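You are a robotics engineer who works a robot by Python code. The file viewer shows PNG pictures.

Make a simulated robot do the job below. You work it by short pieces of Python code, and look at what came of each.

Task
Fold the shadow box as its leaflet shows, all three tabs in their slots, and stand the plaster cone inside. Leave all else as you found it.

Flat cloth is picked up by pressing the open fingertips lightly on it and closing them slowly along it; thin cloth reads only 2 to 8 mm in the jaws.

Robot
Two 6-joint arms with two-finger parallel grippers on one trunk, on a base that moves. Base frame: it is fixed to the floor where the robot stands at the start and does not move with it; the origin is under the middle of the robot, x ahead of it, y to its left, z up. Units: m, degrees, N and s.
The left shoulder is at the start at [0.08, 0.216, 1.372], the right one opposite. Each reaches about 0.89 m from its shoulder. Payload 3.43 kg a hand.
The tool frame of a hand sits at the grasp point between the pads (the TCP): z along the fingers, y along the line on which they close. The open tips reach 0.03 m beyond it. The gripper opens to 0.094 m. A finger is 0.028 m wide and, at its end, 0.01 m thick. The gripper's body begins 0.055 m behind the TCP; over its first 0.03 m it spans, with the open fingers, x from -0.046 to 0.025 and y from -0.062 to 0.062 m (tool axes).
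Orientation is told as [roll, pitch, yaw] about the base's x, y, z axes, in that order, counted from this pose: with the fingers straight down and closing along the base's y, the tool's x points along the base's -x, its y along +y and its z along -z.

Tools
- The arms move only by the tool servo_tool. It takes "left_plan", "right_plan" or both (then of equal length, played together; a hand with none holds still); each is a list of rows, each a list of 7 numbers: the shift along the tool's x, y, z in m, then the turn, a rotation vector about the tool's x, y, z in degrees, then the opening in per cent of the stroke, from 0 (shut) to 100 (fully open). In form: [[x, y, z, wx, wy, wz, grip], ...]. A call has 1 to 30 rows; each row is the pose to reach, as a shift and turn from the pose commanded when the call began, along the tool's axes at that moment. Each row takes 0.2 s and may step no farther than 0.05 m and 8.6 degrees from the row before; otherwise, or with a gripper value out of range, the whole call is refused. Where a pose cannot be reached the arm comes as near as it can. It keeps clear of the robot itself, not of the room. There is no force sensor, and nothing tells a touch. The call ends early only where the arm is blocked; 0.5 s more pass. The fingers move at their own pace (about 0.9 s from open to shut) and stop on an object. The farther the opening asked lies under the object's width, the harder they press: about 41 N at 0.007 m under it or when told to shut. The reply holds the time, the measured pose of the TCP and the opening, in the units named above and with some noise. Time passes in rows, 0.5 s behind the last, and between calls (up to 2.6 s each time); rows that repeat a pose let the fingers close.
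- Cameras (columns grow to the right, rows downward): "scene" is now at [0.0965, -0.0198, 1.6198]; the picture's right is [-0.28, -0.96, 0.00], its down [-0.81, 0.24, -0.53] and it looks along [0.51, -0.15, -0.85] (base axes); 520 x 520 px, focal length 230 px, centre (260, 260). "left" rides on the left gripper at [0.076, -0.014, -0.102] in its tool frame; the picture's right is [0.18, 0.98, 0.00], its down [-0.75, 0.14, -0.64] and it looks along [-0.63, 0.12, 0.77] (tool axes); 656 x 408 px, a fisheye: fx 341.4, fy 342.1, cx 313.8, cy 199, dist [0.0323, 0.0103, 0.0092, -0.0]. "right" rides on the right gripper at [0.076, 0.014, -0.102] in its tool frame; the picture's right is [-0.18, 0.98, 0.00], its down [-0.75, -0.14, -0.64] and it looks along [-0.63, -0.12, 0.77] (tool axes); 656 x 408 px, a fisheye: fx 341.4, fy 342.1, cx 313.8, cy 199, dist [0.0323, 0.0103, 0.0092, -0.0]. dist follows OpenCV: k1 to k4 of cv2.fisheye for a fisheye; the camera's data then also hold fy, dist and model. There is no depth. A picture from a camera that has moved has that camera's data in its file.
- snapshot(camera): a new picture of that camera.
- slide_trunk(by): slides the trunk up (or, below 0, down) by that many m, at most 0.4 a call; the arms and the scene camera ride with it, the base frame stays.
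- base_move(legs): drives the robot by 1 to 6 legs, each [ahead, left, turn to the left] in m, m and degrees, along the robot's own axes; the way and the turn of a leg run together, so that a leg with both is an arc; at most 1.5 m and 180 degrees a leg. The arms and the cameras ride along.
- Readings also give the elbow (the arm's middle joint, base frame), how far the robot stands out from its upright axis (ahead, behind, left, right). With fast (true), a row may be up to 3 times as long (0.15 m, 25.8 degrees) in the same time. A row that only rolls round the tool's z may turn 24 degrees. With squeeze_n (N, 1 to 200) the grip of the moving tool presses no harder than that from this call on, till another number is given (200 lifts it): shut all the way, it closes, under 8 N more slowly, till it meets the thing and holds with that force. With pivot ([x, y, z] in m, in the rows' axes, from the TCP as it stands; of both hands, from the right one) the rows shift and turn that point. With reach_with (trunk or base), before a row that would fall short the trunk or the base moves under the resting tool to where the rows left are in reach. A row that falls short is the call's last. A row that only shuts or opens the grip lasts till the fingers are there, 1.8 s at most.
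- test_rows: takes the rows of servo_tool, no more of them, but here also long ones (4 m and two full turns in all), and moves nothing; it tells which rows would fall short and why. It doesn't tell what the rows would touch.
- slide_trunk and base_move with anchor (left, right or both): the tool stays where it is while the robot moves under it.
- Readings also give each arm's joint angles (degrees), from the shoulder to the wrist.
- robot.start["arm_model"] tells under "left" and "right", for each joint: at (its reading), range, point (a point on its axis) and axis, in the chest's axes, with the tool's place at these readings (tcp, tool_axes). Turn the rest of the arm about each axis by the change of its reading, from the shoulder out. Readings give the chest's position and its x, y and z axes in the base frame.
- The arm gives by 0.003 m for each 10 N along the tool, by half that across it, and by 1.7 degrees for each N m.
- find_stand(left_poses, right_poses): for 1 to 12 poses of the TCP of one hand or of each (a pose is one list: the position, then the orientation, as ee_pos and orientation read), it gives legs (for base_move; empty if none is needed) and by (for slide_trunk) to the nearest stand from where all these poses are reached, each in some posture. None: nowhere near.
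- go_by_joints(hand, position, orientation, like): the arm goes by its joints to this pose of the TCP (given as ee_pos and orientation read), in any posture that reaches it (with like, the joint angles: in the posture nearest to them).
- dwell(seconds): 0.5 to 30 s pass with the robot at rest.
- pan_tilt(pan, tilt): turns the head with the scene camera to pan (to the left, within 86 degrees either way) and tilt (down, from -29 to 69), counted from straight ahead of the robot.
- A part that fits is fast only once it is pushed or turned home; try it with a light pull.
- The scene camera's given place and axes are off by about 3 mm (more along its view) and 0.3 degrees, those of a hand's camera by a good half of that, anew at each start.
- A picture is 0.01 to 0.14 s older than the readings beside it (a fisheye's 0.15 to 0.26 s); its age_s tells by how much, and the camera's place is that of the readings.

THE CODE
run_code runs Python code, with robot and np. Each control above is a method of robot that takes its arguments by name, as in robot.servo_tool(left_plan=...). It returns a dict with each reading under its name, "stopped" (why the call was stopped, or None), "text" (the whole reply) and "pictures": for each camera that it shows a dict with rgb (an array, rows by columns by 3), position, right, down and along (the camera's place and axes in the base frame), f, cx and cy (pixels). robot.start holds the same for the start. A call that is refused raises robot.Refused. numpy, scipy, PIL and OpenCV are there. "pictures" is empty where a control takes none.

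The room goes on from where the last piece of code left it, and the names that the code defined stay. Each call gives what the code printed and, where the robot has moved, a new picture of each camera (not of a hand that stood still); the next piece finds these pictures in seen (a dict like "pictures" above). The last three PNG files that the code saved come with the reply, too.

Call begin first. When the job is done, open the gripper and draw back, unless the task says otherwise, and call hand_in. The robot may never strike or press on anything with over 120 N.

Request:
begin()

```text
The code runs in /workdir/runs/start0.
clock: 0.0
left_ee_pos: [0.5318, -0.0081, 0.9554]
left_orientation: [-0.1, 0.1, 0.0]
left_finger_gap: 0.0937
left_joint angles: [-26.3, 27.1, 0.0, 86.6, 0.0, -113.7, 26.3]
left_elbow: [0.2575, 0.128, 1.0656]
right_ee_pos: [0.4126, -0.4854, 0.8609]
right_orientation: [0.0, 0.0, 0.0]
right_finger_gap: 0.0938
right_joint angles: [39.0, 11.7, 0.0, 92.4, 0.0, -104.2, -39.0]
right_elbow: [0.1633, -0.2857, 1.0214]
trunk travel left (down, up): [-0.703, 0.137]
robot x, y, heading: [-0.0049, 0.0028, -0.4]
stands out: [0.584, 0.332, 0.309, 0.546]
chest position: [0.0003, 0.0002, 1.3717]
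chest axes: [[1.0, 0.0, -0.0002], [0.0, 1.0, 0.0001], [0.0002, -0.0001, 1.0]]
head pan, tilt: [-16.5, 57.9]
at 0 s; pictures: scene, right, left
```

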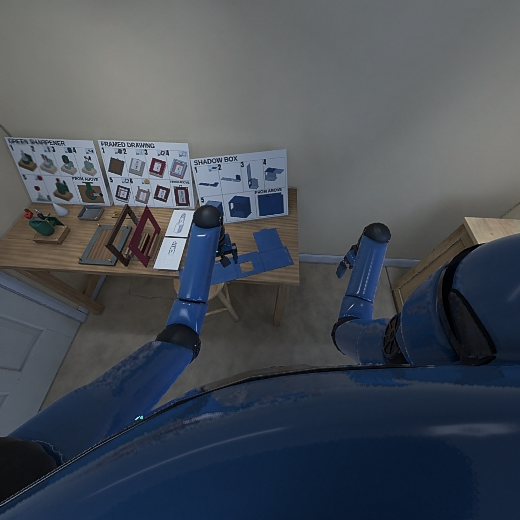

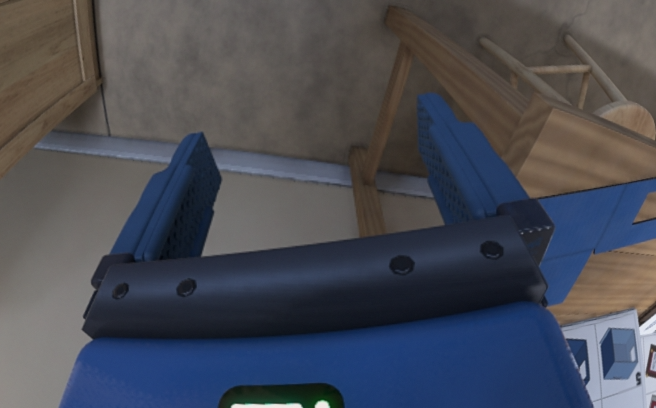

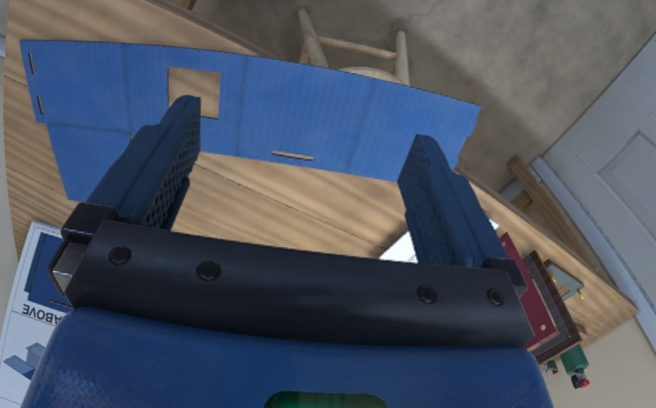

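```python
from PIL import Image
import cv2
s=robot.start
print(s.keys())
for k,v in s['pictures'].items():
    print(k,{a:(b if a!='rgb' else b.shape) for a,b in v.items()})
print(s['arm_model'])
im=s['pictures']['scene']['rgb']
Image.fromarray(im[130:300,160:330]).resize((1020,1020),Image.LANCZOS).save('a.png')
Image.fromarray(im[120:300,0:200]).resize((1000,900),Image.LANCZOS).save('b.png')
```

```text
dict_keys(['stopped', 'text', 'clock', 'left_ee_pos', 'left_orientation', 'left_finger_gap', 'left_joint angles', 'left_elbow', 'right_ee_pos', 'right_orientation', 'right_finger_gap', 'right_joint angles', 'right_elbow', 'trunk travel left (down, up)', 'robot x, y, heading', 'stands out', 'chest position', 'chest axes', 'head pan, tilt', 'pictures', 'arm_model'])
scene {'position': array([ 0.0965, -0.0198,  1.6198]), 'right': array([-0.2833, -0.959 ,  0.    ]), 'down': array([-0.8125,  0.24  , -0.5313]), 'along': array([ 0.5095, -0.1505, -0.8472]), 'f': 230.2, 'cx': 260.0, 'cy': 260.0, 'age_s': 0.1, 'rgb': (520, 520, 3)}
right {'position': array([ 0.3364, -0.4696,  0.9644]), 'right': array([ 1.832e-01,  9.831e-01, -7.000e-04]), 'down': array([ 0.7543, -0.1401,  0.6415]), 'along': array([ 0.6305, -0.1181, -0.7672]), 'f': 341.4, 'cx': 313.8, 'cy': 199.0, 'fy': 342.1, 'dist': array([ 0.0323,  0.0103,  0.0092, -0.    ]), 'model': 'fisheye', 'age_s': 0.218, 'rgb': (408, 656, 3)}
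left {'position': array([ 0.4569, -0.0209,  1.0549]), 'right': array([-0.1837,  0.983 , -0.0014]), 'down': array([0.7544, 0.142 , 0.6409]), 'along': array([ 0.6301,  0.1167, -0.7676]), 'f': 341.4, 'cx': 313.8, 'cy': 199.0, 'fy': 342.1, 'dist': array([ 0.0323,  0.0103,  0.0092, -0.    ]), 'model': 'fisheye', 'age_s': 0.181, 'rgb': (408, 656, 3)}
{'left': {'at': [-26.3, 27.1, 0.0, 86.61, 0.0, -113.71, 26.3], 'range': [[-107.0, 107.0], [-66.0, 124.0], [0.0, 0.0], [2.0, 147.0], [-164.0, 164.0], [-115.0, 115.0], [-172.0, 172.0]], 'point': [[0.0797, 0.2158, 0.1021], [0.0797, 0.2158, 0.0002], [0.1241, 0.1938, -0.0966], [0.2573, 0.128, -0.3055], [0.3541, 0.0802, -0.2985], [0.5313, -0.0074, -0.2117], [0.5313, -0.0074, -0.2817]], 'axis': [[-0.0002, 0.0001, 1.0], [-0.443, -0.8965, 0.0], [0.0, 0.0, 0.0], [-0.443, -0.8965, 0.0], [-0.8208, 0.4056, -0.4023], [-0.443, -0.8965, 0.0], [-0.0002, 0.0001, 1.0]], 'slides': [False, False, False, False, False, False, False], 'tcp': [0.5313, -0.0074, -0.4167], 'tool_axes': [[-1.0, 0.0, -0.0002], [0.0, 1.0, -0.0001], [0.0002, -0.0001, -1.0]]}, 'right': {'at': [39.01, 11.75, 0.0, 92.45, 0.0, -104.2, -39.01], 'range': [[-107.0, 107.0], [-66.0, 124.0], [0.0, 0.0], [2.0, 147.0], [-164.0, 164.0], [-115.0, 115.0], [-172.0, 172.0]], 'point': [[0.0797, -0.2155, 0.1021], [0.0797, -0.2155, 0.0002], [0.0969, -0.2294, -0.1062], [0.1653, -0.2848, -0.347], [0.2489, -0.3525, -0.358], [0.4115, -0.4843, -0.305], [0.4115, -0.4843, -0.375]], 'axis': [[0.0002, -0.0001, -1.0], [-0.6295, -0.777, -0.0001], [0.0, 0.0, 0.0], [-0.6295, -0.777, -0.0001], [0.7533, -0.6102, 0.2455], [-0.6295, -0.777, 0.0], [0.0001, -0.0001, -1.0]], 'slides': [False, False, False, False, False, False, False], 'tcp': [0.4116, -0.4843, -0.51], 'tool_axes': [[-1.0, 0.0, -0.0001], [0.0, 1.0, -0.0001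], [0.0001, -0.0001, -1.0]]}}
at 0 s; pictures: a.png, b.png
```

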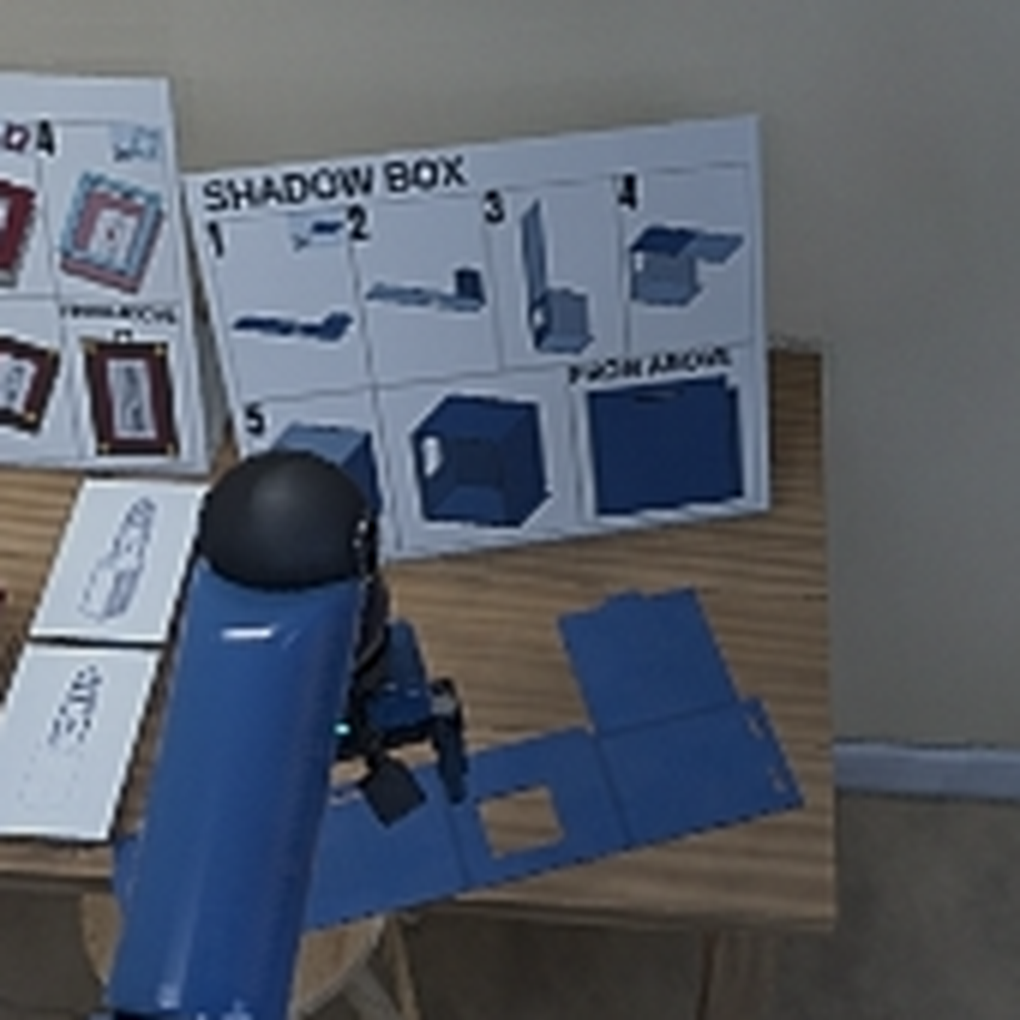

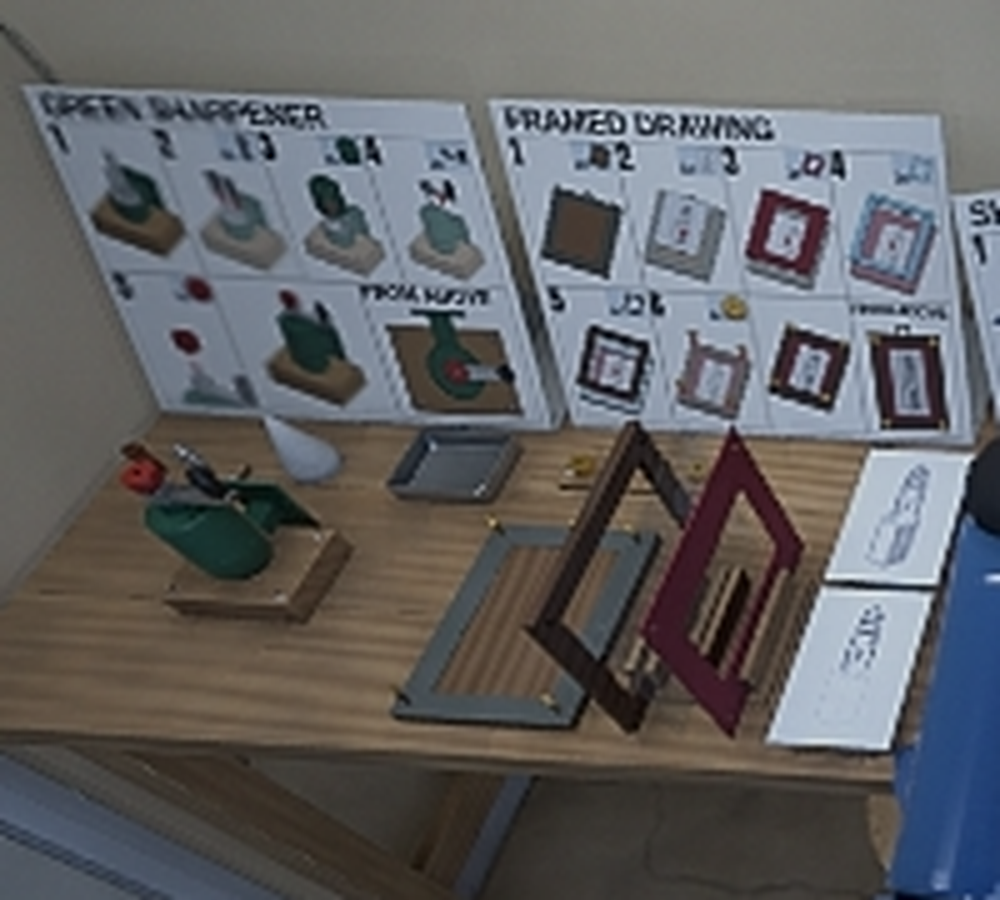

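```python
from scipy.spatial.transform import Rotation as Rot, Slerp
np.set_printoptions(precision=4,suppress=True,linewidth=150)
R0=np.diag([-1.,1,-1])
def o2R(o): return Rot.from_euler('xyz',o,degrees=True).as_matrix()@R0
def R2o(R): return Rot.from_matrix(R@R0.T).as_euler('xyz',degrees=True)
def ray(p,u,v):
    if p.get('model')=='fisheye':
        K=np.array([[p['f'],0,p['cx']],[0,p['fy'],p['cy']],[0,0,1]])
        x=(u-p['cx'])/p['f'];y=(v-p['cy'])/p['fy'];td=np.hypot(x,y);th=td;k=p['dist']
        for i in range(20):
            th=td/(1+k[0]*th**2+k[1]*th**4+k[2]*th**6+k[3]*th**8)
        s=np.sin(th)/max(td,1e-9)
        d=np.array([x*s,y*s,np.cos(th)])
    else:
        d=np.array([(u-p['cx'])/p['f'],(v-p['cy'])/p['f'],1.])
    d=d[0]*np.array(p['right'])+d[1]*np.array(p['down'])+d[2]*np.array(p['along'])
    return np.array(p['position']),d/np.linalg.norm(d)
def proj(p,X):
    X=np.atleast_2d(np.array(X,float))-p['position']
    x=X@p['right'];y=X@p['down'];z=X@p['along']
    if p.get('model')=='fisheye':
        r=np.hypot(x,y);th=np.arctan2(r,z);k=p['dist']
        td=th*(1+k[0]*th**2+k[1]*th**4+k[2]*th**6+k[3]*th**8)
        return np.c_[p['cx']+p['f']*td*x/np.maximum(r,1e-9),p['cy']+p['fy']*td*y/np.maximum(r,1e-9)]
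    return np.c_[p['cx']+p['f']*x/z,p['cy']+p['f']*y/z]
def onz(p,u,v,z):
    o,d=ray(p,u,v);return o+d*(z-o[2])/d[2]
def tri(*obs):
    A=np.zeros((3,3));b=np.zeros(3);rs=[]
    for p,u,v in obs:
        o,d=ray(p,u,v);M=np.eye(3)-np.outer(d,d);A+=M;b+=M@o;rs.append((o,M))
    X=np.linalg.solve(A,b)
    return X,[round(float(np.linalg.norm(M@(X-o))),4) for o,M in rs]
P0=robot.start['pictures']
sc=P0['scene'];L=P0['left']
def c2(u,v): return 160+u/6,130+v/6
print(tri((sc,*c2(803,803)),(L,20,40)))
print(tri((sc,*c2(757,698)),(L,36,122)))
print(tri((sc,*c2(490,859)),(L,221,72)))
print(tri((sc,*c2(567,840)),(L,167,67)))
```

```text
(array([ 0.5477, -0.3057,  0.7653]), [0.0022, 0.0022])
(array([ 0.6414, -0.3047,  0.7696]), [0.0024, 0.0024])
(array([ 0.5541, -0.0774,  0.7945]), [0.0011, 0.0011])
(array([ 0.5644, -0.1336,  0.7723]), [0.0005, 0.0005])
at 0 s; pictures: none, as the robot has not moved
```

```python
for n,(u,v) in dict(leafR=c2(770,512),leafM=c2(400,562),tabFR=c2(835,918),tabBR=c2(828,350),cone=(62,213),tabFL=(0,266),flap=c2(697,590),flap2=c2(559,617),endL=c2(113,838),paper=c2(110,842)).items():
    print(n,onz(sc,u,v,0.76))
for u,v in [(20,40),(36,122),(480,104),(457,168)]: print(onz(L,u,v,0.76))
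ST={}
CMD={}
GR={'left':100,'right':100}
def upd(r):
    global last
    last=r
    for k,v in r.items():
        if k not in('pictures','text'): ST[k]=v
    return r
def meas(h): return np.array(ST[h+'_ee_pos'],float),o2R(ST[h+'_orientation'])
def sync(h=None):
    for k in ([h] if h else ['left','right']): CMD[k]=meas(k)
upd(robot.start);sync()
def interp(p0,Ra,p1,Rb,n):
    rv=Rot.from_matrix(Ra.T@Rb).as_rotvec()
    return [(p0+(p1-p0)*i/n,Ra@Rot.from_rotvec(rv*i/n).as_matrix()) for i in range(1,n+1)]
def nsteps(p0,Ra,p1,Rb,ds,da):
    return max(1,int(np.ceil(max(np.linalg.norm(p1-p0)/ds,np.degrees(Rot.from_matrix(Ra.T@Rb).magnitude())/da)-1e-6)))
def rows(h,poses,grips):
    p0,Ra=CMD[h]
    return [[*map(float,Ra.T@(p-p0)),*map(float,Rot.from_matrix(Ra.T@R).as_rotvec(degrees=True)),float(g)] for (p,R),g in zip(poses,grips)]
def status(hs=('left','right')):
    for h in hs:
        p,R=meas(h)
        print(h,p,ST[h+'_orientation'],'gap',ST[h+'_finger_gap'],'err mm',np.round((p-CMD[h][0])*1000,1),'deg',np.round(Rot.from_matrix(R@CMD[h][1].T).as_rotvec(degrees=True),1),'q',ST[h+'_joint angles'])
def play(paths,grips=None,chunk=30,quiet=False,**kw):
    grips=grips or {}
    n=max(len(v) for v in paths.values())
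    paths={h:v+[v[-1]]*(n-len(v)) for h,v in paths.items()}
    G={}
    for h in paths:
        g=grips.get(h,GR[h]); G[h]=list(g)+[g[-1]]*(n-len(g)) if np.ndim(g) else [g]*n
    i=0
    while i<n:
        j=min(n,i+chunk)
        for h in paths:
            while j>i+1 and any(np.degrees(Rot.from_matrix(CMD[h][1].T@R).magnitude())>170 for p,R in paths[h][i:j]): j-=1
        r=upd(robot.servo_tool(**{h+'_plan':rows(h,paths[h][i:j],G[h][i:j]) for h in paths},**kw))
        for h in paths: CMD[h]=paths[h][j-1];GR[h]=G[h][j-1]
        if r['stopped']:
            print('STOPPED',r['stopped']);print(r['text'][:600]);status(paths.keys())
            for h in paths: sync(h)
            return False
        i=j
    if not quiet: status(paths.keys())
    return True
def asR(o,h):
    if o is None: return CMD[h][1]
    o=np.array(o,float)
    return o if o.shape==(3,3) else o2R(o)
def mv(h,p=None,o=None,g=None,ds=0.04,da=8,d=None,**kw):
    p0,Ra=CMD[h];p=p0 if p is None else np.array(p,float);R=asR(o,h)
    if d is not None: p=p+np.array(d,float)
    return play({h:interp(p0,Ra,p,R,nsteps(p0,Ra,p,R,ds,da))},{h:GR[h] if g is None else g},**kw)
def grip(h,g,n=2,**kw): return play({h:[CMD[h]]*n},{h:g},**kw)
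def gj(h,p,o,like=None):
    R=asR(o,h);kw={} if like is None else {'like':like}
    r=upd(robot.go_by_joints(hand=h,position=list(map(float,p)),orientation=list(map(float,R2o(R))),**kw))
    CMD[h]=(np.array(p,float),R)
    if r['stopped']: print('STOPPED',r['stopped']);sync(h)
    status([h])
def test(h,poses):
    r=robot.test_rows(**{h+'_plan':rows(h,[(np.array(p,float),asR(o,h)) for p,o in poses],[GR[h]]*len(poses))})
    print(r['text'][:700]);return r
def snap(c):
    r=robot.snapshot(camera=c);upd(r);return r['pictures'][c]
def crop(p,box,name,s=4):
    im=p['rgb'][box[1]:box[3],box[0]:box[2]]
    Image.fromarray(im).resize((im.shape[1]*s,im.shape[0]*s),Image.BICUBIC).save(name)
print(robot.start['text'])
```

```text
leafR [ 0.8271 -0.3839  0.76  ]
leafM [ 0.861  -0.0756  0.76  ]
tabFR [ 0.4595 -0.2965  0.76  ]
tabBR [ 0.999  -0.5035  0.76  ]
cone [1.1662 0.7081 0.76  ]
tabFL [0.9036 0.9177 0.76  ]
flap [ 0.7644 -0.2984  0.76  ]
flap2 [ 0.7692 -0.1846  0.76  ]
endL [0.6653 0.1757 0.76  ]
paper [0.6626 0.1781 0.76  ]
[ 0.5472 -0.3092  0.76  ]
[ 0.6446 -0.3129  0.76  ]
[0.5486 0.163  0.76  ]
[0.6261 0.1709 0.76  ]
clock: 0.0
left_ee_pos: [0.5318, -0.0081, 0.9554]
left_orientation: [-0.1, 0.1, 0.0]
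left_finger_gap: 0.0937
left_joint angles: [-26.3, 27.1, 0.0, 86.6, 0.0, -113.7, 26.3]
left_elbow: [0.2575, 0.128, 1.0656]
right_ee_pos: [0.4126, -0.4854, 0.8609]
right_orientation: [0.0, 0.0, 0.0]
right_finger_gap: 0.0938
right_joint angles: [39.0, 11.7, 0.0, 92.4, 0.0, -104.2, -39.0]
right_elbow: [0.1633, -0.2857, 1.0214]
trunk travel left (down, up): [-0.703, 0.137]
robot x, y, heading: [-0.0049, 0.0028, -0.4]
stands out: [0.584, 0.332, 0.309, 0.546]
chest position: [0.0003, 0.0002, 1.3717]
chest axes: [[1.0, 0.0, -0.0002], [0.0, 1.0, 0.0001], [0.0002, -0.0001, 1.0]]
head pan, tilt: [-16.5, 57.9]
at 0 s; pictures: none, as the robot has not moved
```

```python
test('left',[([0.68,-0.13,0.97],[0,-60,-15])])
mv('left',[0.68,-0.13,0.97],[0,-60,-15])
p=snap('left')
Image.fromarray(p['rgb'][::-1,::-1]).resize((1312,816),Image.BICUBIC).save('a.png')
```

```text
every row is in reach
left [ 0.6788 -0.1303  0.9677] [0.5, -60.0, -15.3] gap 0.0937 err mm [-1.2 -0.3 -2.3] deg [ 0.2 -0.1  0.1] q [-35.1, 27.9, 0.0, 69.1, -26.8, -41.9, 30.8]
at 2 s; pictures: scene, left, a.png
```

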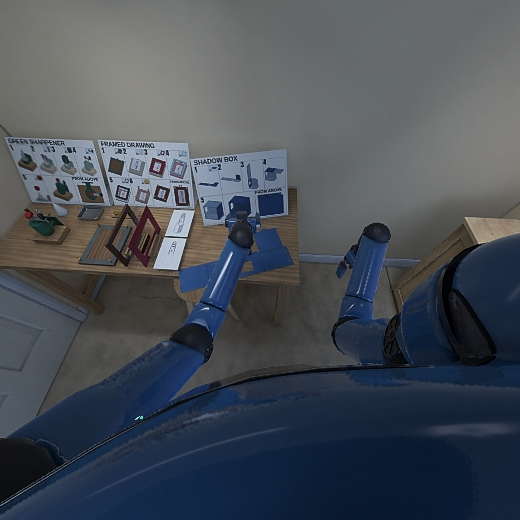

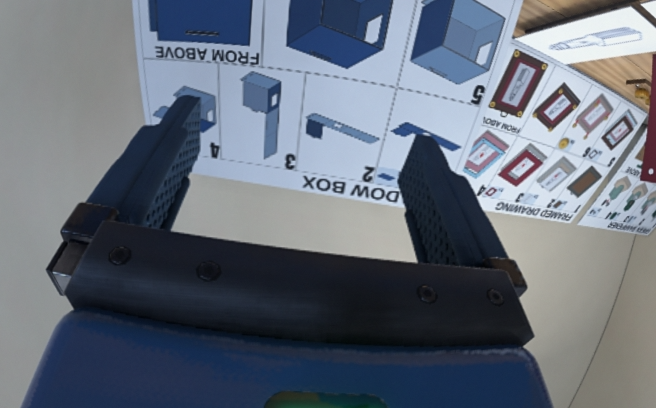

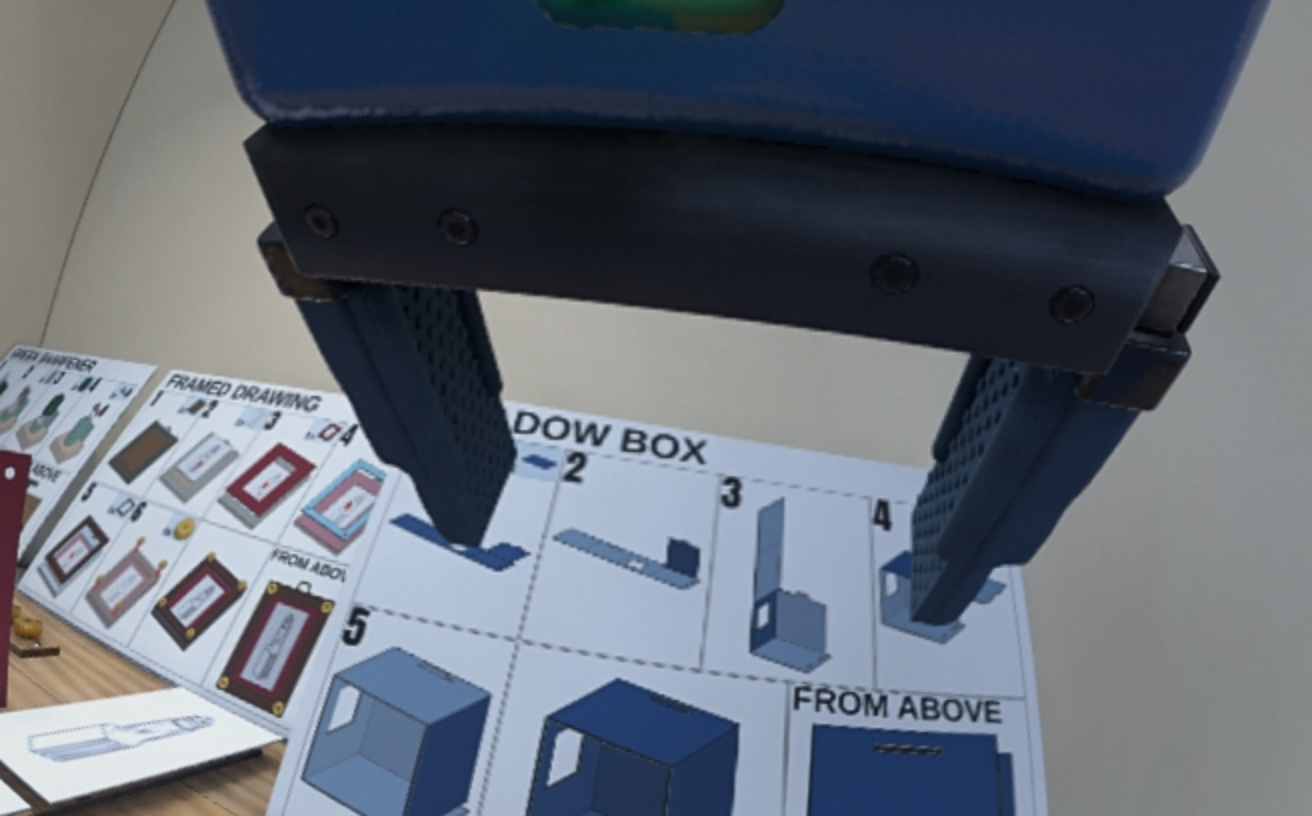

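```python
def up2(p,name,box=None,s=2):
    im=p['rgb'] if box is None else p['rgb'][box[1]:box[3],box[0]:box[2]]
    Image.fromarray(im[::-1,::-1]).resize((im.shape[1]*s,im.shape[0]*s),Image.BICUBIC).save(name)
mv('left',[0.78,-0.19,1.0],[0,-72,-12])
pa=snap('left');up2(pa,'a.png',(60,0,600,240),3)
mv('left',[0.74,-0.17,0.88],[0,-55,-12])
pb=snap('left');up2(pb,'b.png',(60,0,600,240),3)
```

```text
left [ 0.765  -0.1815  0.9951] [0.8, -70.4, -13.1] gap 0.0937 err mm [-15.    8.5  -4.9] deg [ 0.6  1.5 -0.3] q [-35.6, 55.8, 0.0, 16.1, -82.7, -22.1, 90.1]
left [ 0.7454 -0.1736  0.9467] [-0.2, -63.0, -12.8] gap 0.0937 err mm [ 5.4 -3.6 66.7] deg [-1.8 -7.8 -1. ] q [-35.6, 54.6, 0.0, 13.7, -70.9, -21.2, 80.5]
at 4 s; pictures: scene, left, a.png, b.png
```

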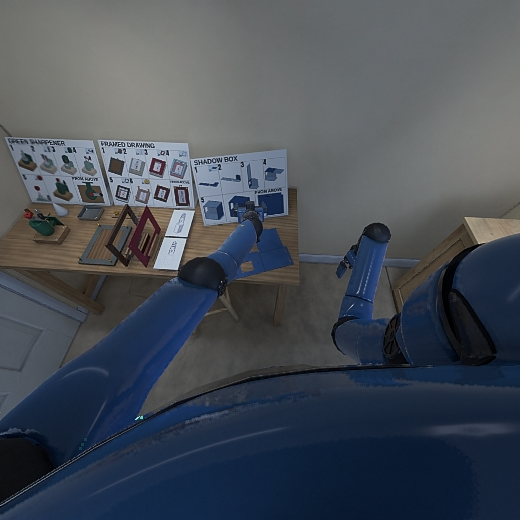

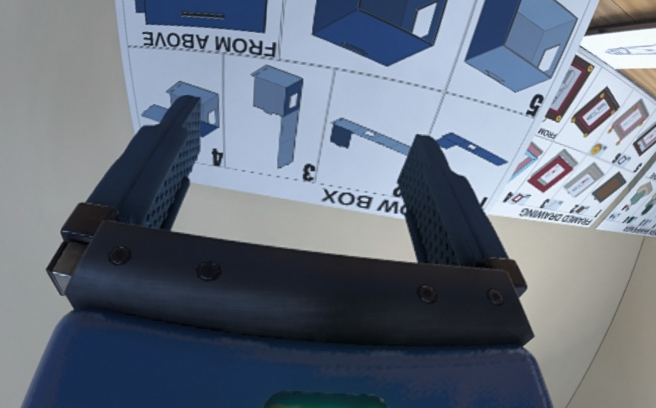

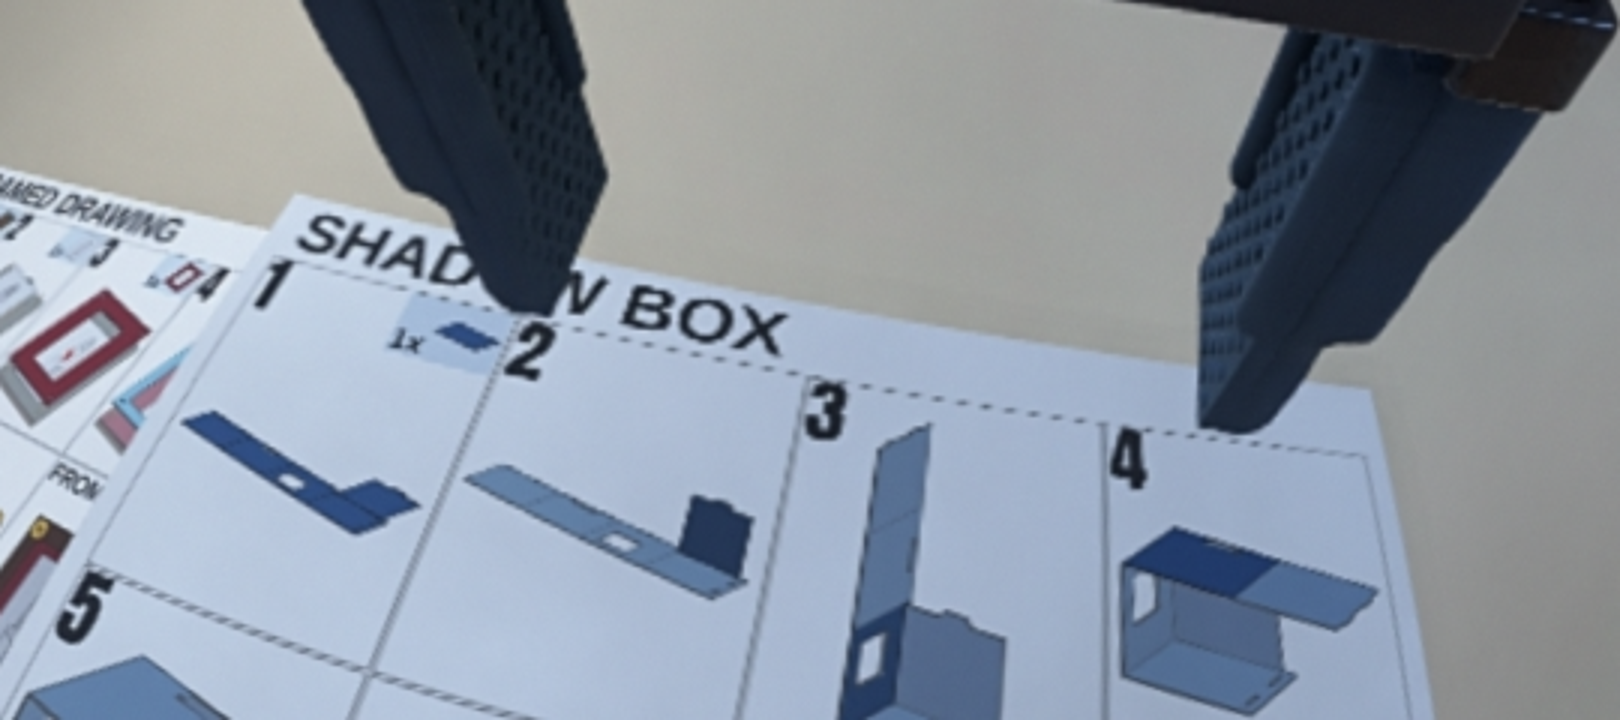

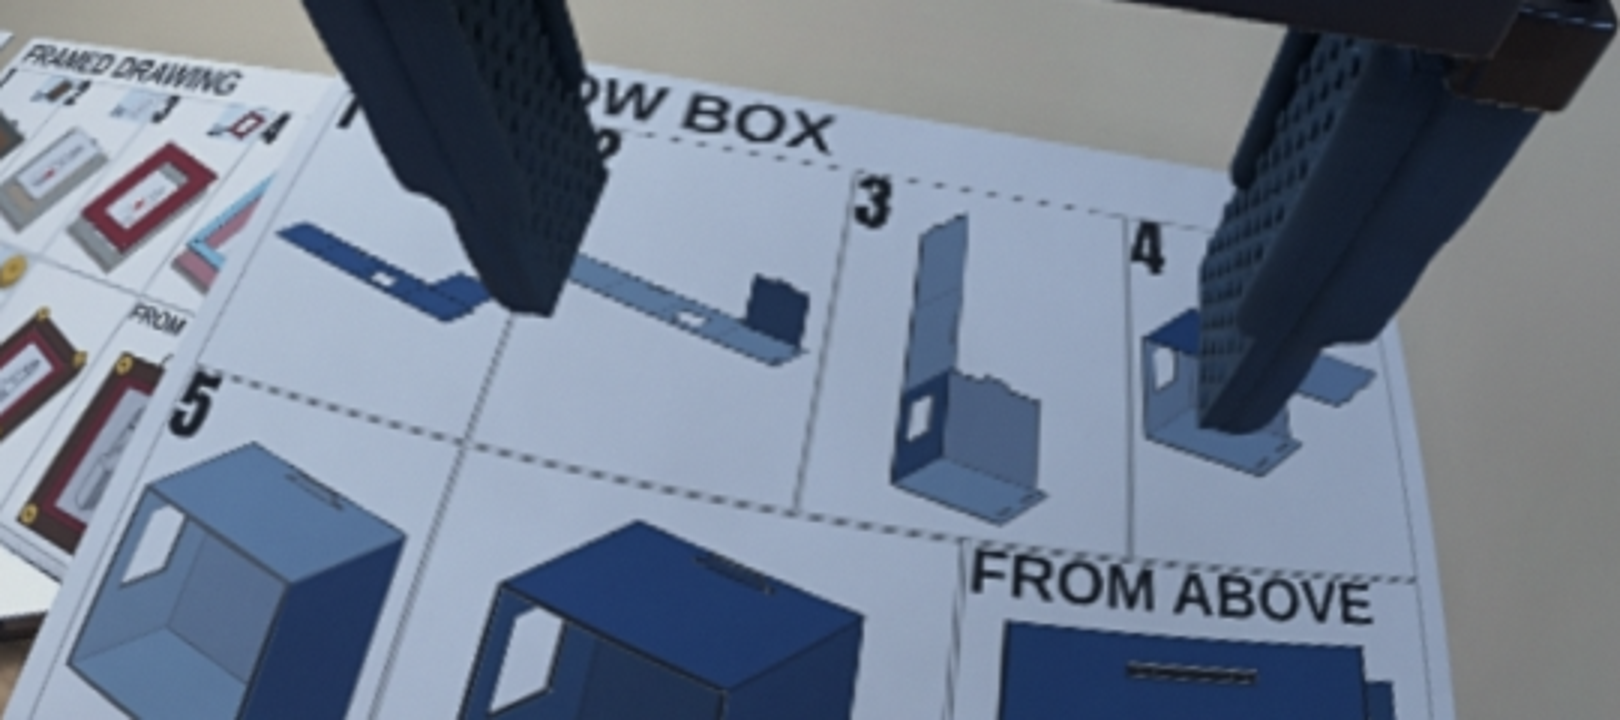

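```python
sync()
def play(paths,grips=None,chunk=30,quiet=False,tol=0.008,**kw):
    grips=grips or {}
    n=max(len(v) for v in paths.values())
    paths={h:v+[v[-1]]*(n-len(v)) for h,v in paths.items()}
    G={}
    for h in paths:
        g=grips.get(h,GR[h]); G[h]=list(g)+[g[-1]]*(n-len(g)) if np.ndim(g) else [g]*n
    i=0
    while i<n:
        j=min(n,i+chunk)
        for h in paths:
            while j>i+1 and any(np.degrees(Rot.from_matrix(CMD[h][1].T@R).magnitude())>170 for p,R in paths[h][i:j]): j-=1
        r=upd(robot.servo_tool(**{h+'_plan':rows(h,paths[h][i:j],G[h][i:j]) for h in paths},**kw))
        for h in paths: CMD[h]=paths[h][j-1];GR[h]=G[h][j-1]
        extra=[l for l in r['text'].split('\n') if l.split(':')[0] not in r]
        bad=any(np.linalg.norm(meas(h)[0]-CMD[h][0])>tol for h in paths)
        if extra and not quiet: print(extra)
        if r['stopped'] or bad:
            print('STOPPED/short',r['stopped'],extra);status(paths.keys())
            for h in paths: sync(h)
            raise RuntimeError('move not completed')
        i=j
    if not quiet: status(paths.keys())
    return True
mv('left',[0.55,0.12,1.03],[0,-30,0])
mv('right',[0.45,-0.45,0.97],[0,-20,0])
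test('right',[([0.72,-0.25,0.90],[0,-50,10])])
mv('right',[0.72,-0.25,0.90],[0,-50,10])
pa=snap('right');up2(pa,'a.png',(60,0,600,240),3)
```

```text
left [0.548  0.1205 1.03  ] [-0.2, -30.2, -0.1] gap 0.0937 err mm [-2.   0.5  0. ] deg [-0.2 -0.2 -0.2] q [-14.5, 12.4, 0.0, 118.9, -7.3, -101.8, 11.1]
right [ 0.4487 -0.4503  0.9722] [-0.2, -19.9, -0.1] gap 0.0938 err mm [-1.3 -0.3  2.2] deg [-0.2  0.1 -0.2] q [38.0, 9.1, 0.0, 114.6, 12.5, -107.2, -32.4]
every row is in reach
right [ 0.7186 -0.2476  0.8973] [-0.2, -49.7, 10.3] gap 0.0938 err mm [-1.4  2.4 -2.7] deg [-0.2  0.3  0.1] q [7.0, 21.7, 0.0, 72.0, 18.0, -46.6, -24.0]
at 11 s; pictures: scene, right, left, a.png
```

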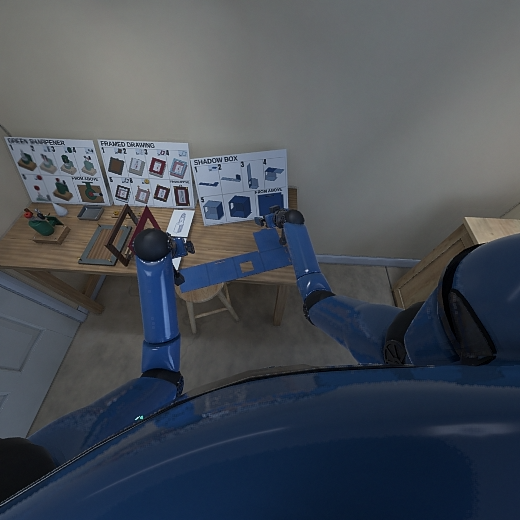

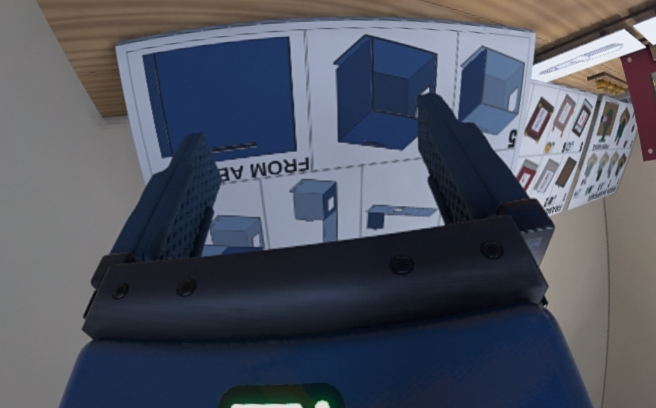

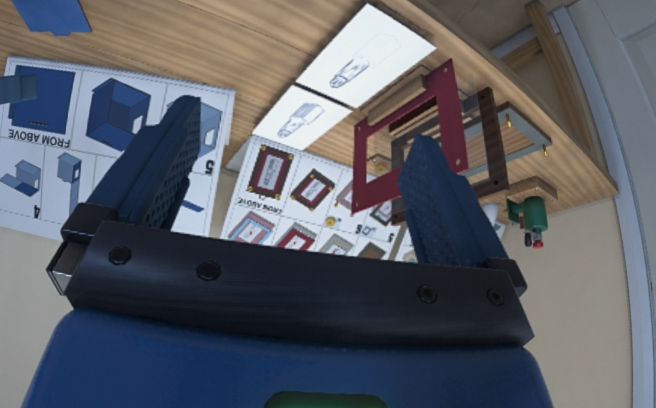

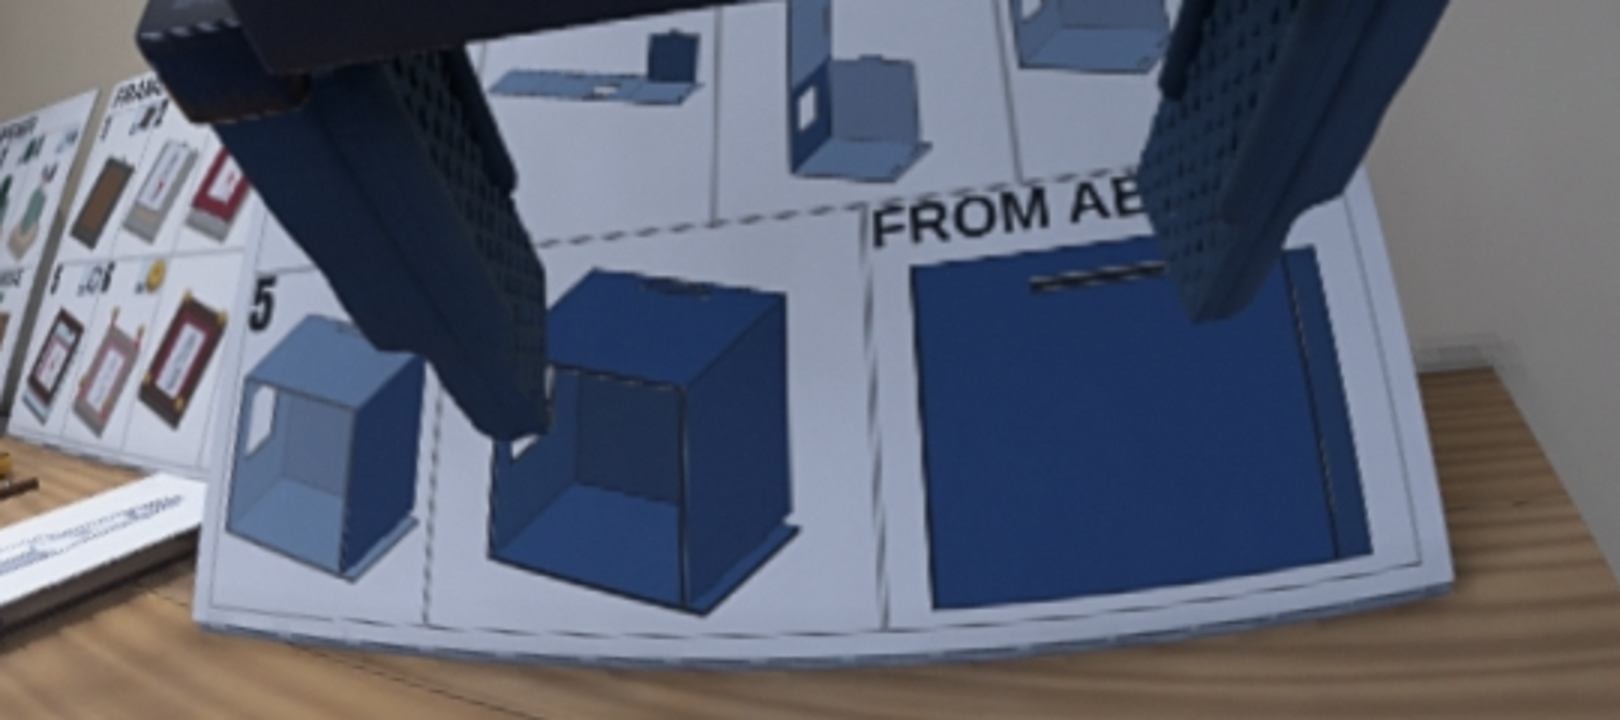

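```python
def ortho(p,z,x0,x1,y0,y1,res=0.0005,name=None,grid=0.05):
    xs=np.arange(x1,x0,-res);ys=np.arange(y1,y0,-res)
    Y,X=np.meshgrid(ys,xs)
    uv=proj(p,np.c_[X.ravel(),Y.ravel(),np.full(X.size,z)])
    im=cv2.remap(p['rgb'],uv[:,0].reshape(X.shape).astype('f4')-0.5,uv[:,1].reshape(X.shape).astype('f4')-0.5,cv2.INTER_CUBIC)
    im=np.ascontiguousarray(im)
    if grid:
        for x in np.arange(np.ceil(x0/grid)*grid,x1,grid):
            r=int(round((x1-x)/res));cv2.line(im,(0,r),(12,r),(255,255,0),1);cv2.putText(im,'%.2f'%x,(14,r+4),0,0.4,(255,255,0),1)
            for y in np.arange(np.ceil(y0/grid)*grid,y1,grid):
                c=int(round((y1-y)/res));cv2.drawMarker(im,(c,r),(255,255,0),0,6,1)
        for y in np.arange(np.ceil(y0/grid)*grid,y1,grid):
            c=int(round((y1-y)/res));cv2.putText(im,'%.2f'%y,(c-15,12),0,0.4,(255,255,0),1)
    if name: Image.fromarray(im).save(name)
    return im
mv('right',[0.60,-0.24,0.93],[0,0,0])
V1=snap('right')
mv('right',[0.54,-0.24,0.84],[0,0,0])
V2=snap('right')
mv('right',[0.66,-0.24,0.84],[0,0,0])
V3=snap('right')
for v,n in((V1,'a'),(V2,'b'),(V3,'c')): crop(v,(0,0,656,260),n+'.png',2)
```

```text
right [ 0.5989 -0.2406  0.9304] [-0.1, -0.3, 0.0] gap 0.0938 err mm [-1.1 -0.6  0.4] deg [-0.1 -0.3 -0. ] q [2.6, 28.5, 0.0, 79.9, -0.2, -108.2, -2.6]
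right [ 0.5382 -0.2406  0.84  ] [0.0, -0.2, 0.0] gap 0.0938 err mm [-1.8 -0.6  0. ] deg [-0.  -0.2  0. ] q [3.0, 16.8, 0.0, 81.8, -0.1, -98.5, -2.9]
right [ 0.659  -0.2384  0.8413] [-0.1, 0.0, 0.0] gap 0.0938 err mm [-1.   1.6  1.3] deg [-0.1 -0.  -0. ] q [2.1, 41.7, 0.0, 40.8, -0.1, -82.6, -2.1]
at 15 s; pictures: scene, right, a.png, b.png, c.png
```

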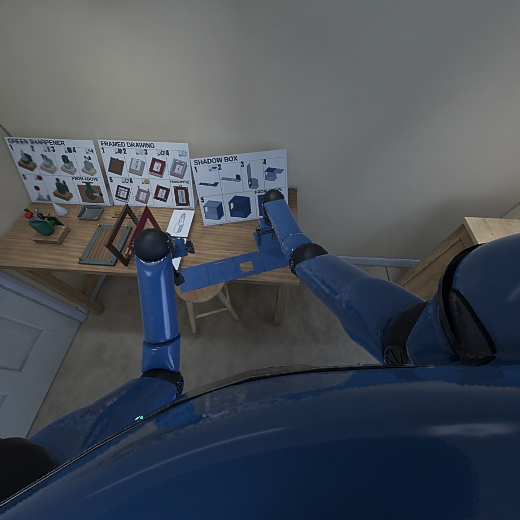

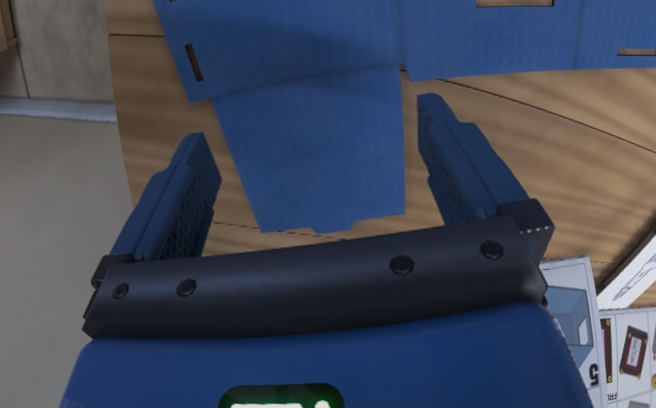

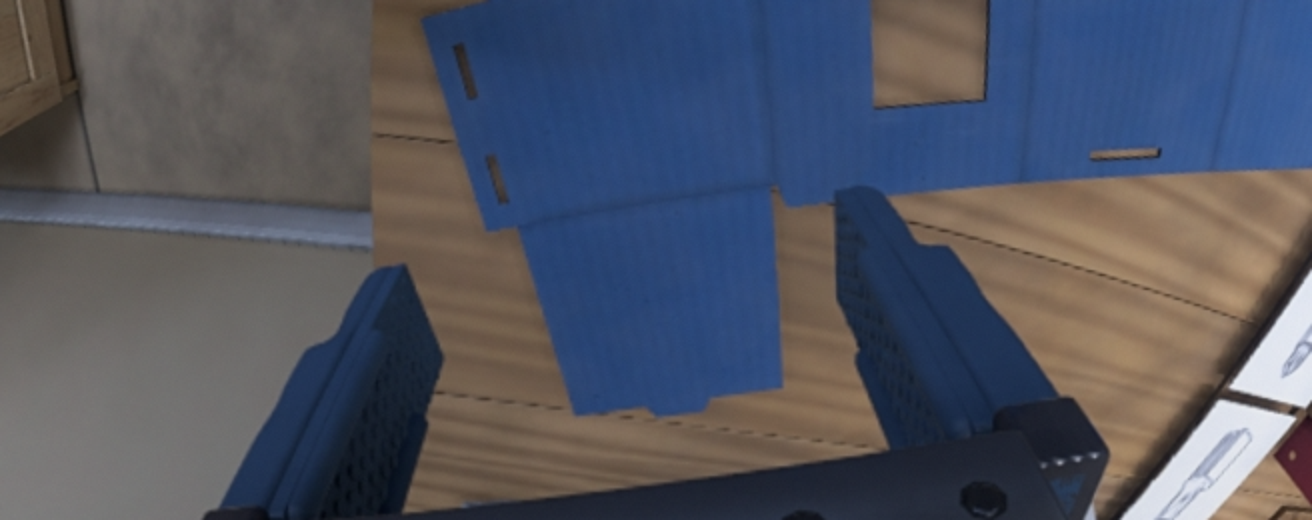

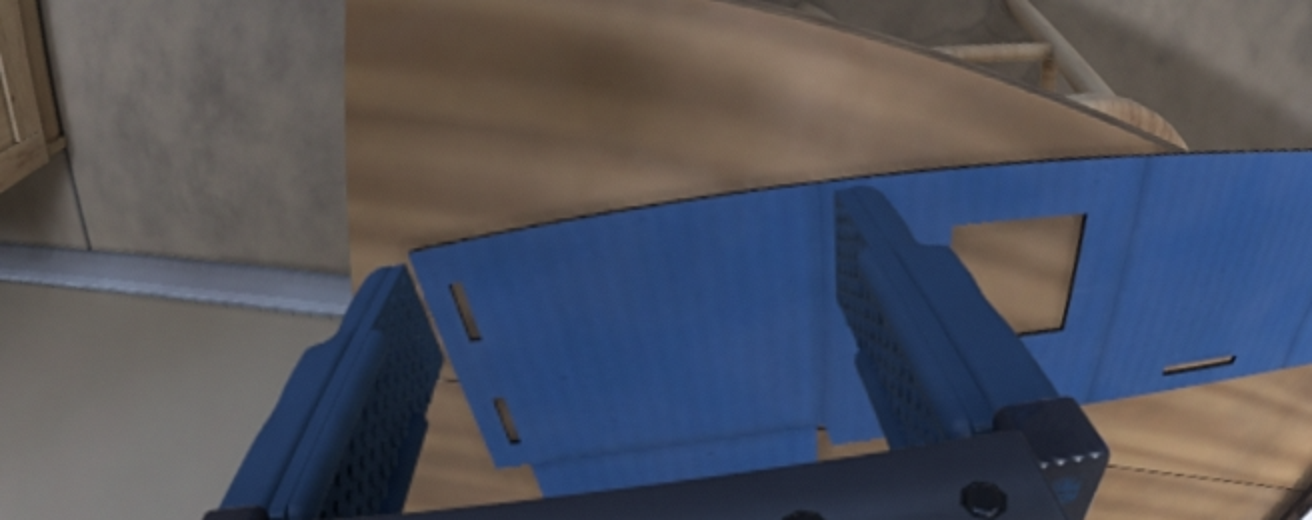

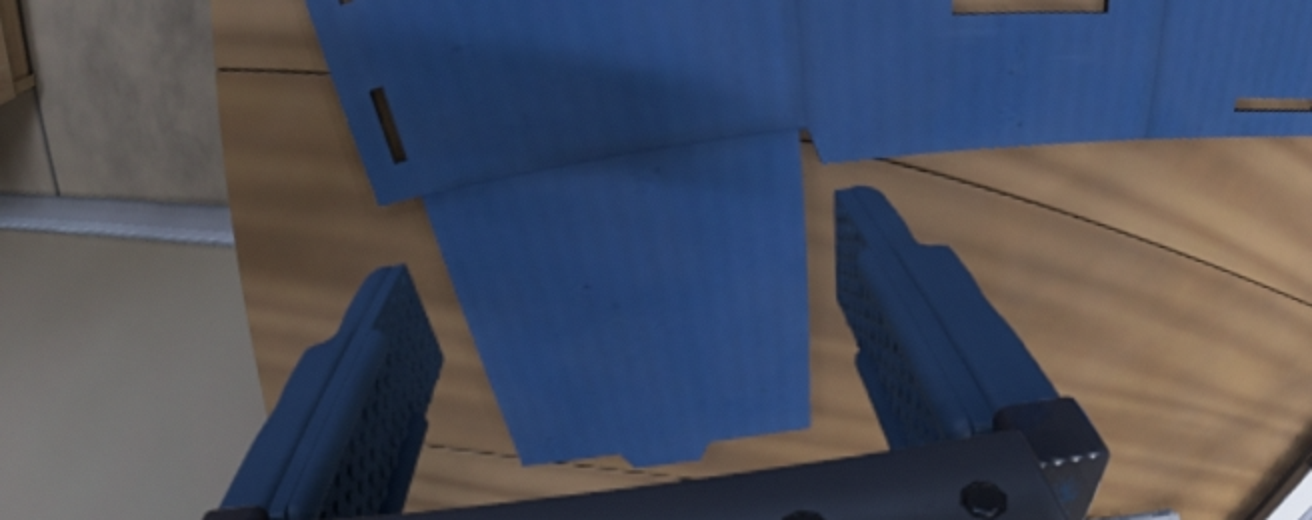

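```python
def t2(*obs): return tri(*[(p,u/2,v/2) for p,u,v in obs])
print('floor FR',t2((V1,422,19),(V2,409,252)))
print('floor BR',t2((V1,487,232),(V2,497,467),(V3,381,206)))
print('flap root R',t2((V1,520,227),(V2,531,464),(V3,424,197)))
print('flap root L',t2((V1,772,186),(V2,817,429),(V3,799,129)))
print('flap tip R',t2((V1,576,416),(V3,523,466)))
print('flap tip L',t2((V1,783,388),(V3,810,428)))
print('tab R',t2((V1,655,416),(V3,633,467)))
print('tab L',t2((V1,704,411),(V3,702,459)))
print('slot2 ctr',t2((V1,498,179),(V2,508,421),(V3,388,125)))
print('slot1 ctr',t2((V1,465,71),(V2,465,312)))
print('roof slot R',t2((V1,1090,156),(V2,1164,371),(V3,1235,105)))
print('win',t2((V1,986,100),(V2,1064,330),(V3,1107,12)))
mv('right',[0.56,-0.38,0.93],[0,0,0])
mv('left',[0.55,0.10,0.93],[0,0,0])
V4=snap('left')
mv('left',[0.55,0.12,0.85],[0,0,0])
V5=snap('left')
mv('left',[0.61,0.12,0.85],[0,0,0])
V6=snap('left')
for v,n in((V4,'a'),(V5,'b'),(V6,'c')): crop(v,(0,0,656,260),n+'.png',2)
```

```text
floor FR (array([ 0.5457, -0.3133,  0.7549]), [0.0011, 0.0011])
floor BR (array([ 0.6485, -0.3161,  0.7499]), [0.0018, 0.0009, 0.0012])
flap root R (array([ 0.6489, -0.3008,  0.7503]), [0.0015, 0.0003, 0.0012])
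flap root L (array([ 0.6474, -0.1859,  0.7538]), [0.0015, 0.0003, 0.0012])
flap tip R (array([ 0.7533, -0.297 ,  0.7654]), [0.0015, 0.0015])
flap tip L (array([ 0.7343, -0.1923,  0.7867]), [0.0008, 0.0008])
tab R (array([ 0.7455, -0.2538,  0.7818]), [0.0013, 0.0013])
tab L (array([ 0.7389, -0.2296,  0.7896]), [0.0008, 0.0008])
slot2 ctr (array([ 0.6234, -0.3033,  0.7517]), [0.0017, 0.001, 0.0012])
slot1 ctr (array([ 0.5709, -0.302 ,  0.7558]), [0.001, 0.001])
roof slot R (array([ 0.6487, -0.024 ,  0.751 ]), [0.0015, 0.0001, 0.0014])
win (array([ 0.6181, -0.0843,  0.7509]), [0.0016, 0.0005, 0.0011])
right [ 0.5576 -0.3788  0.9287] [0.0, 0.0, 0.0] gap 0.0938 err mm [-2.4  1.2 -1.3] deg [0. 0. 0.] q [18.9, 26.2, 0.0, 83.5, 0.0, -109.6, -18.9]
left [0.5496 0.1008 0.9292] [0.0, 0.0, 0.1] gap 0.0937 err mm [-0.4  0.8 -0.8] deg [-0.   0.   0.1] q [-13.7, 22.7, 0.0, 89.1, 0.0, -111.8, 13.8]
left [0.5499 0.1223 0.8507] [-0.1, -0.1, 0.1] gap 0.0937 err mm [-0.1  2.3  0.7] deg [-0.1 -0.1  0.1] q [-11.3, 20.0, 0.0, 79.0, 0.1, -98.8, 11.4]
left [0.6089 0.1221 0.8498] [-0.1, -0.1, 0.1] gap 0.0937 err mm [-1.1  2.1 -0.2] deg [-0.1 -0.1  0.1] q [-10.0, 31.0, 0.0, 61.3, 0.1, -92.2, 10.1]
at 20 s; pictures: scene, right, left, a.png, b.png, c.png
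```

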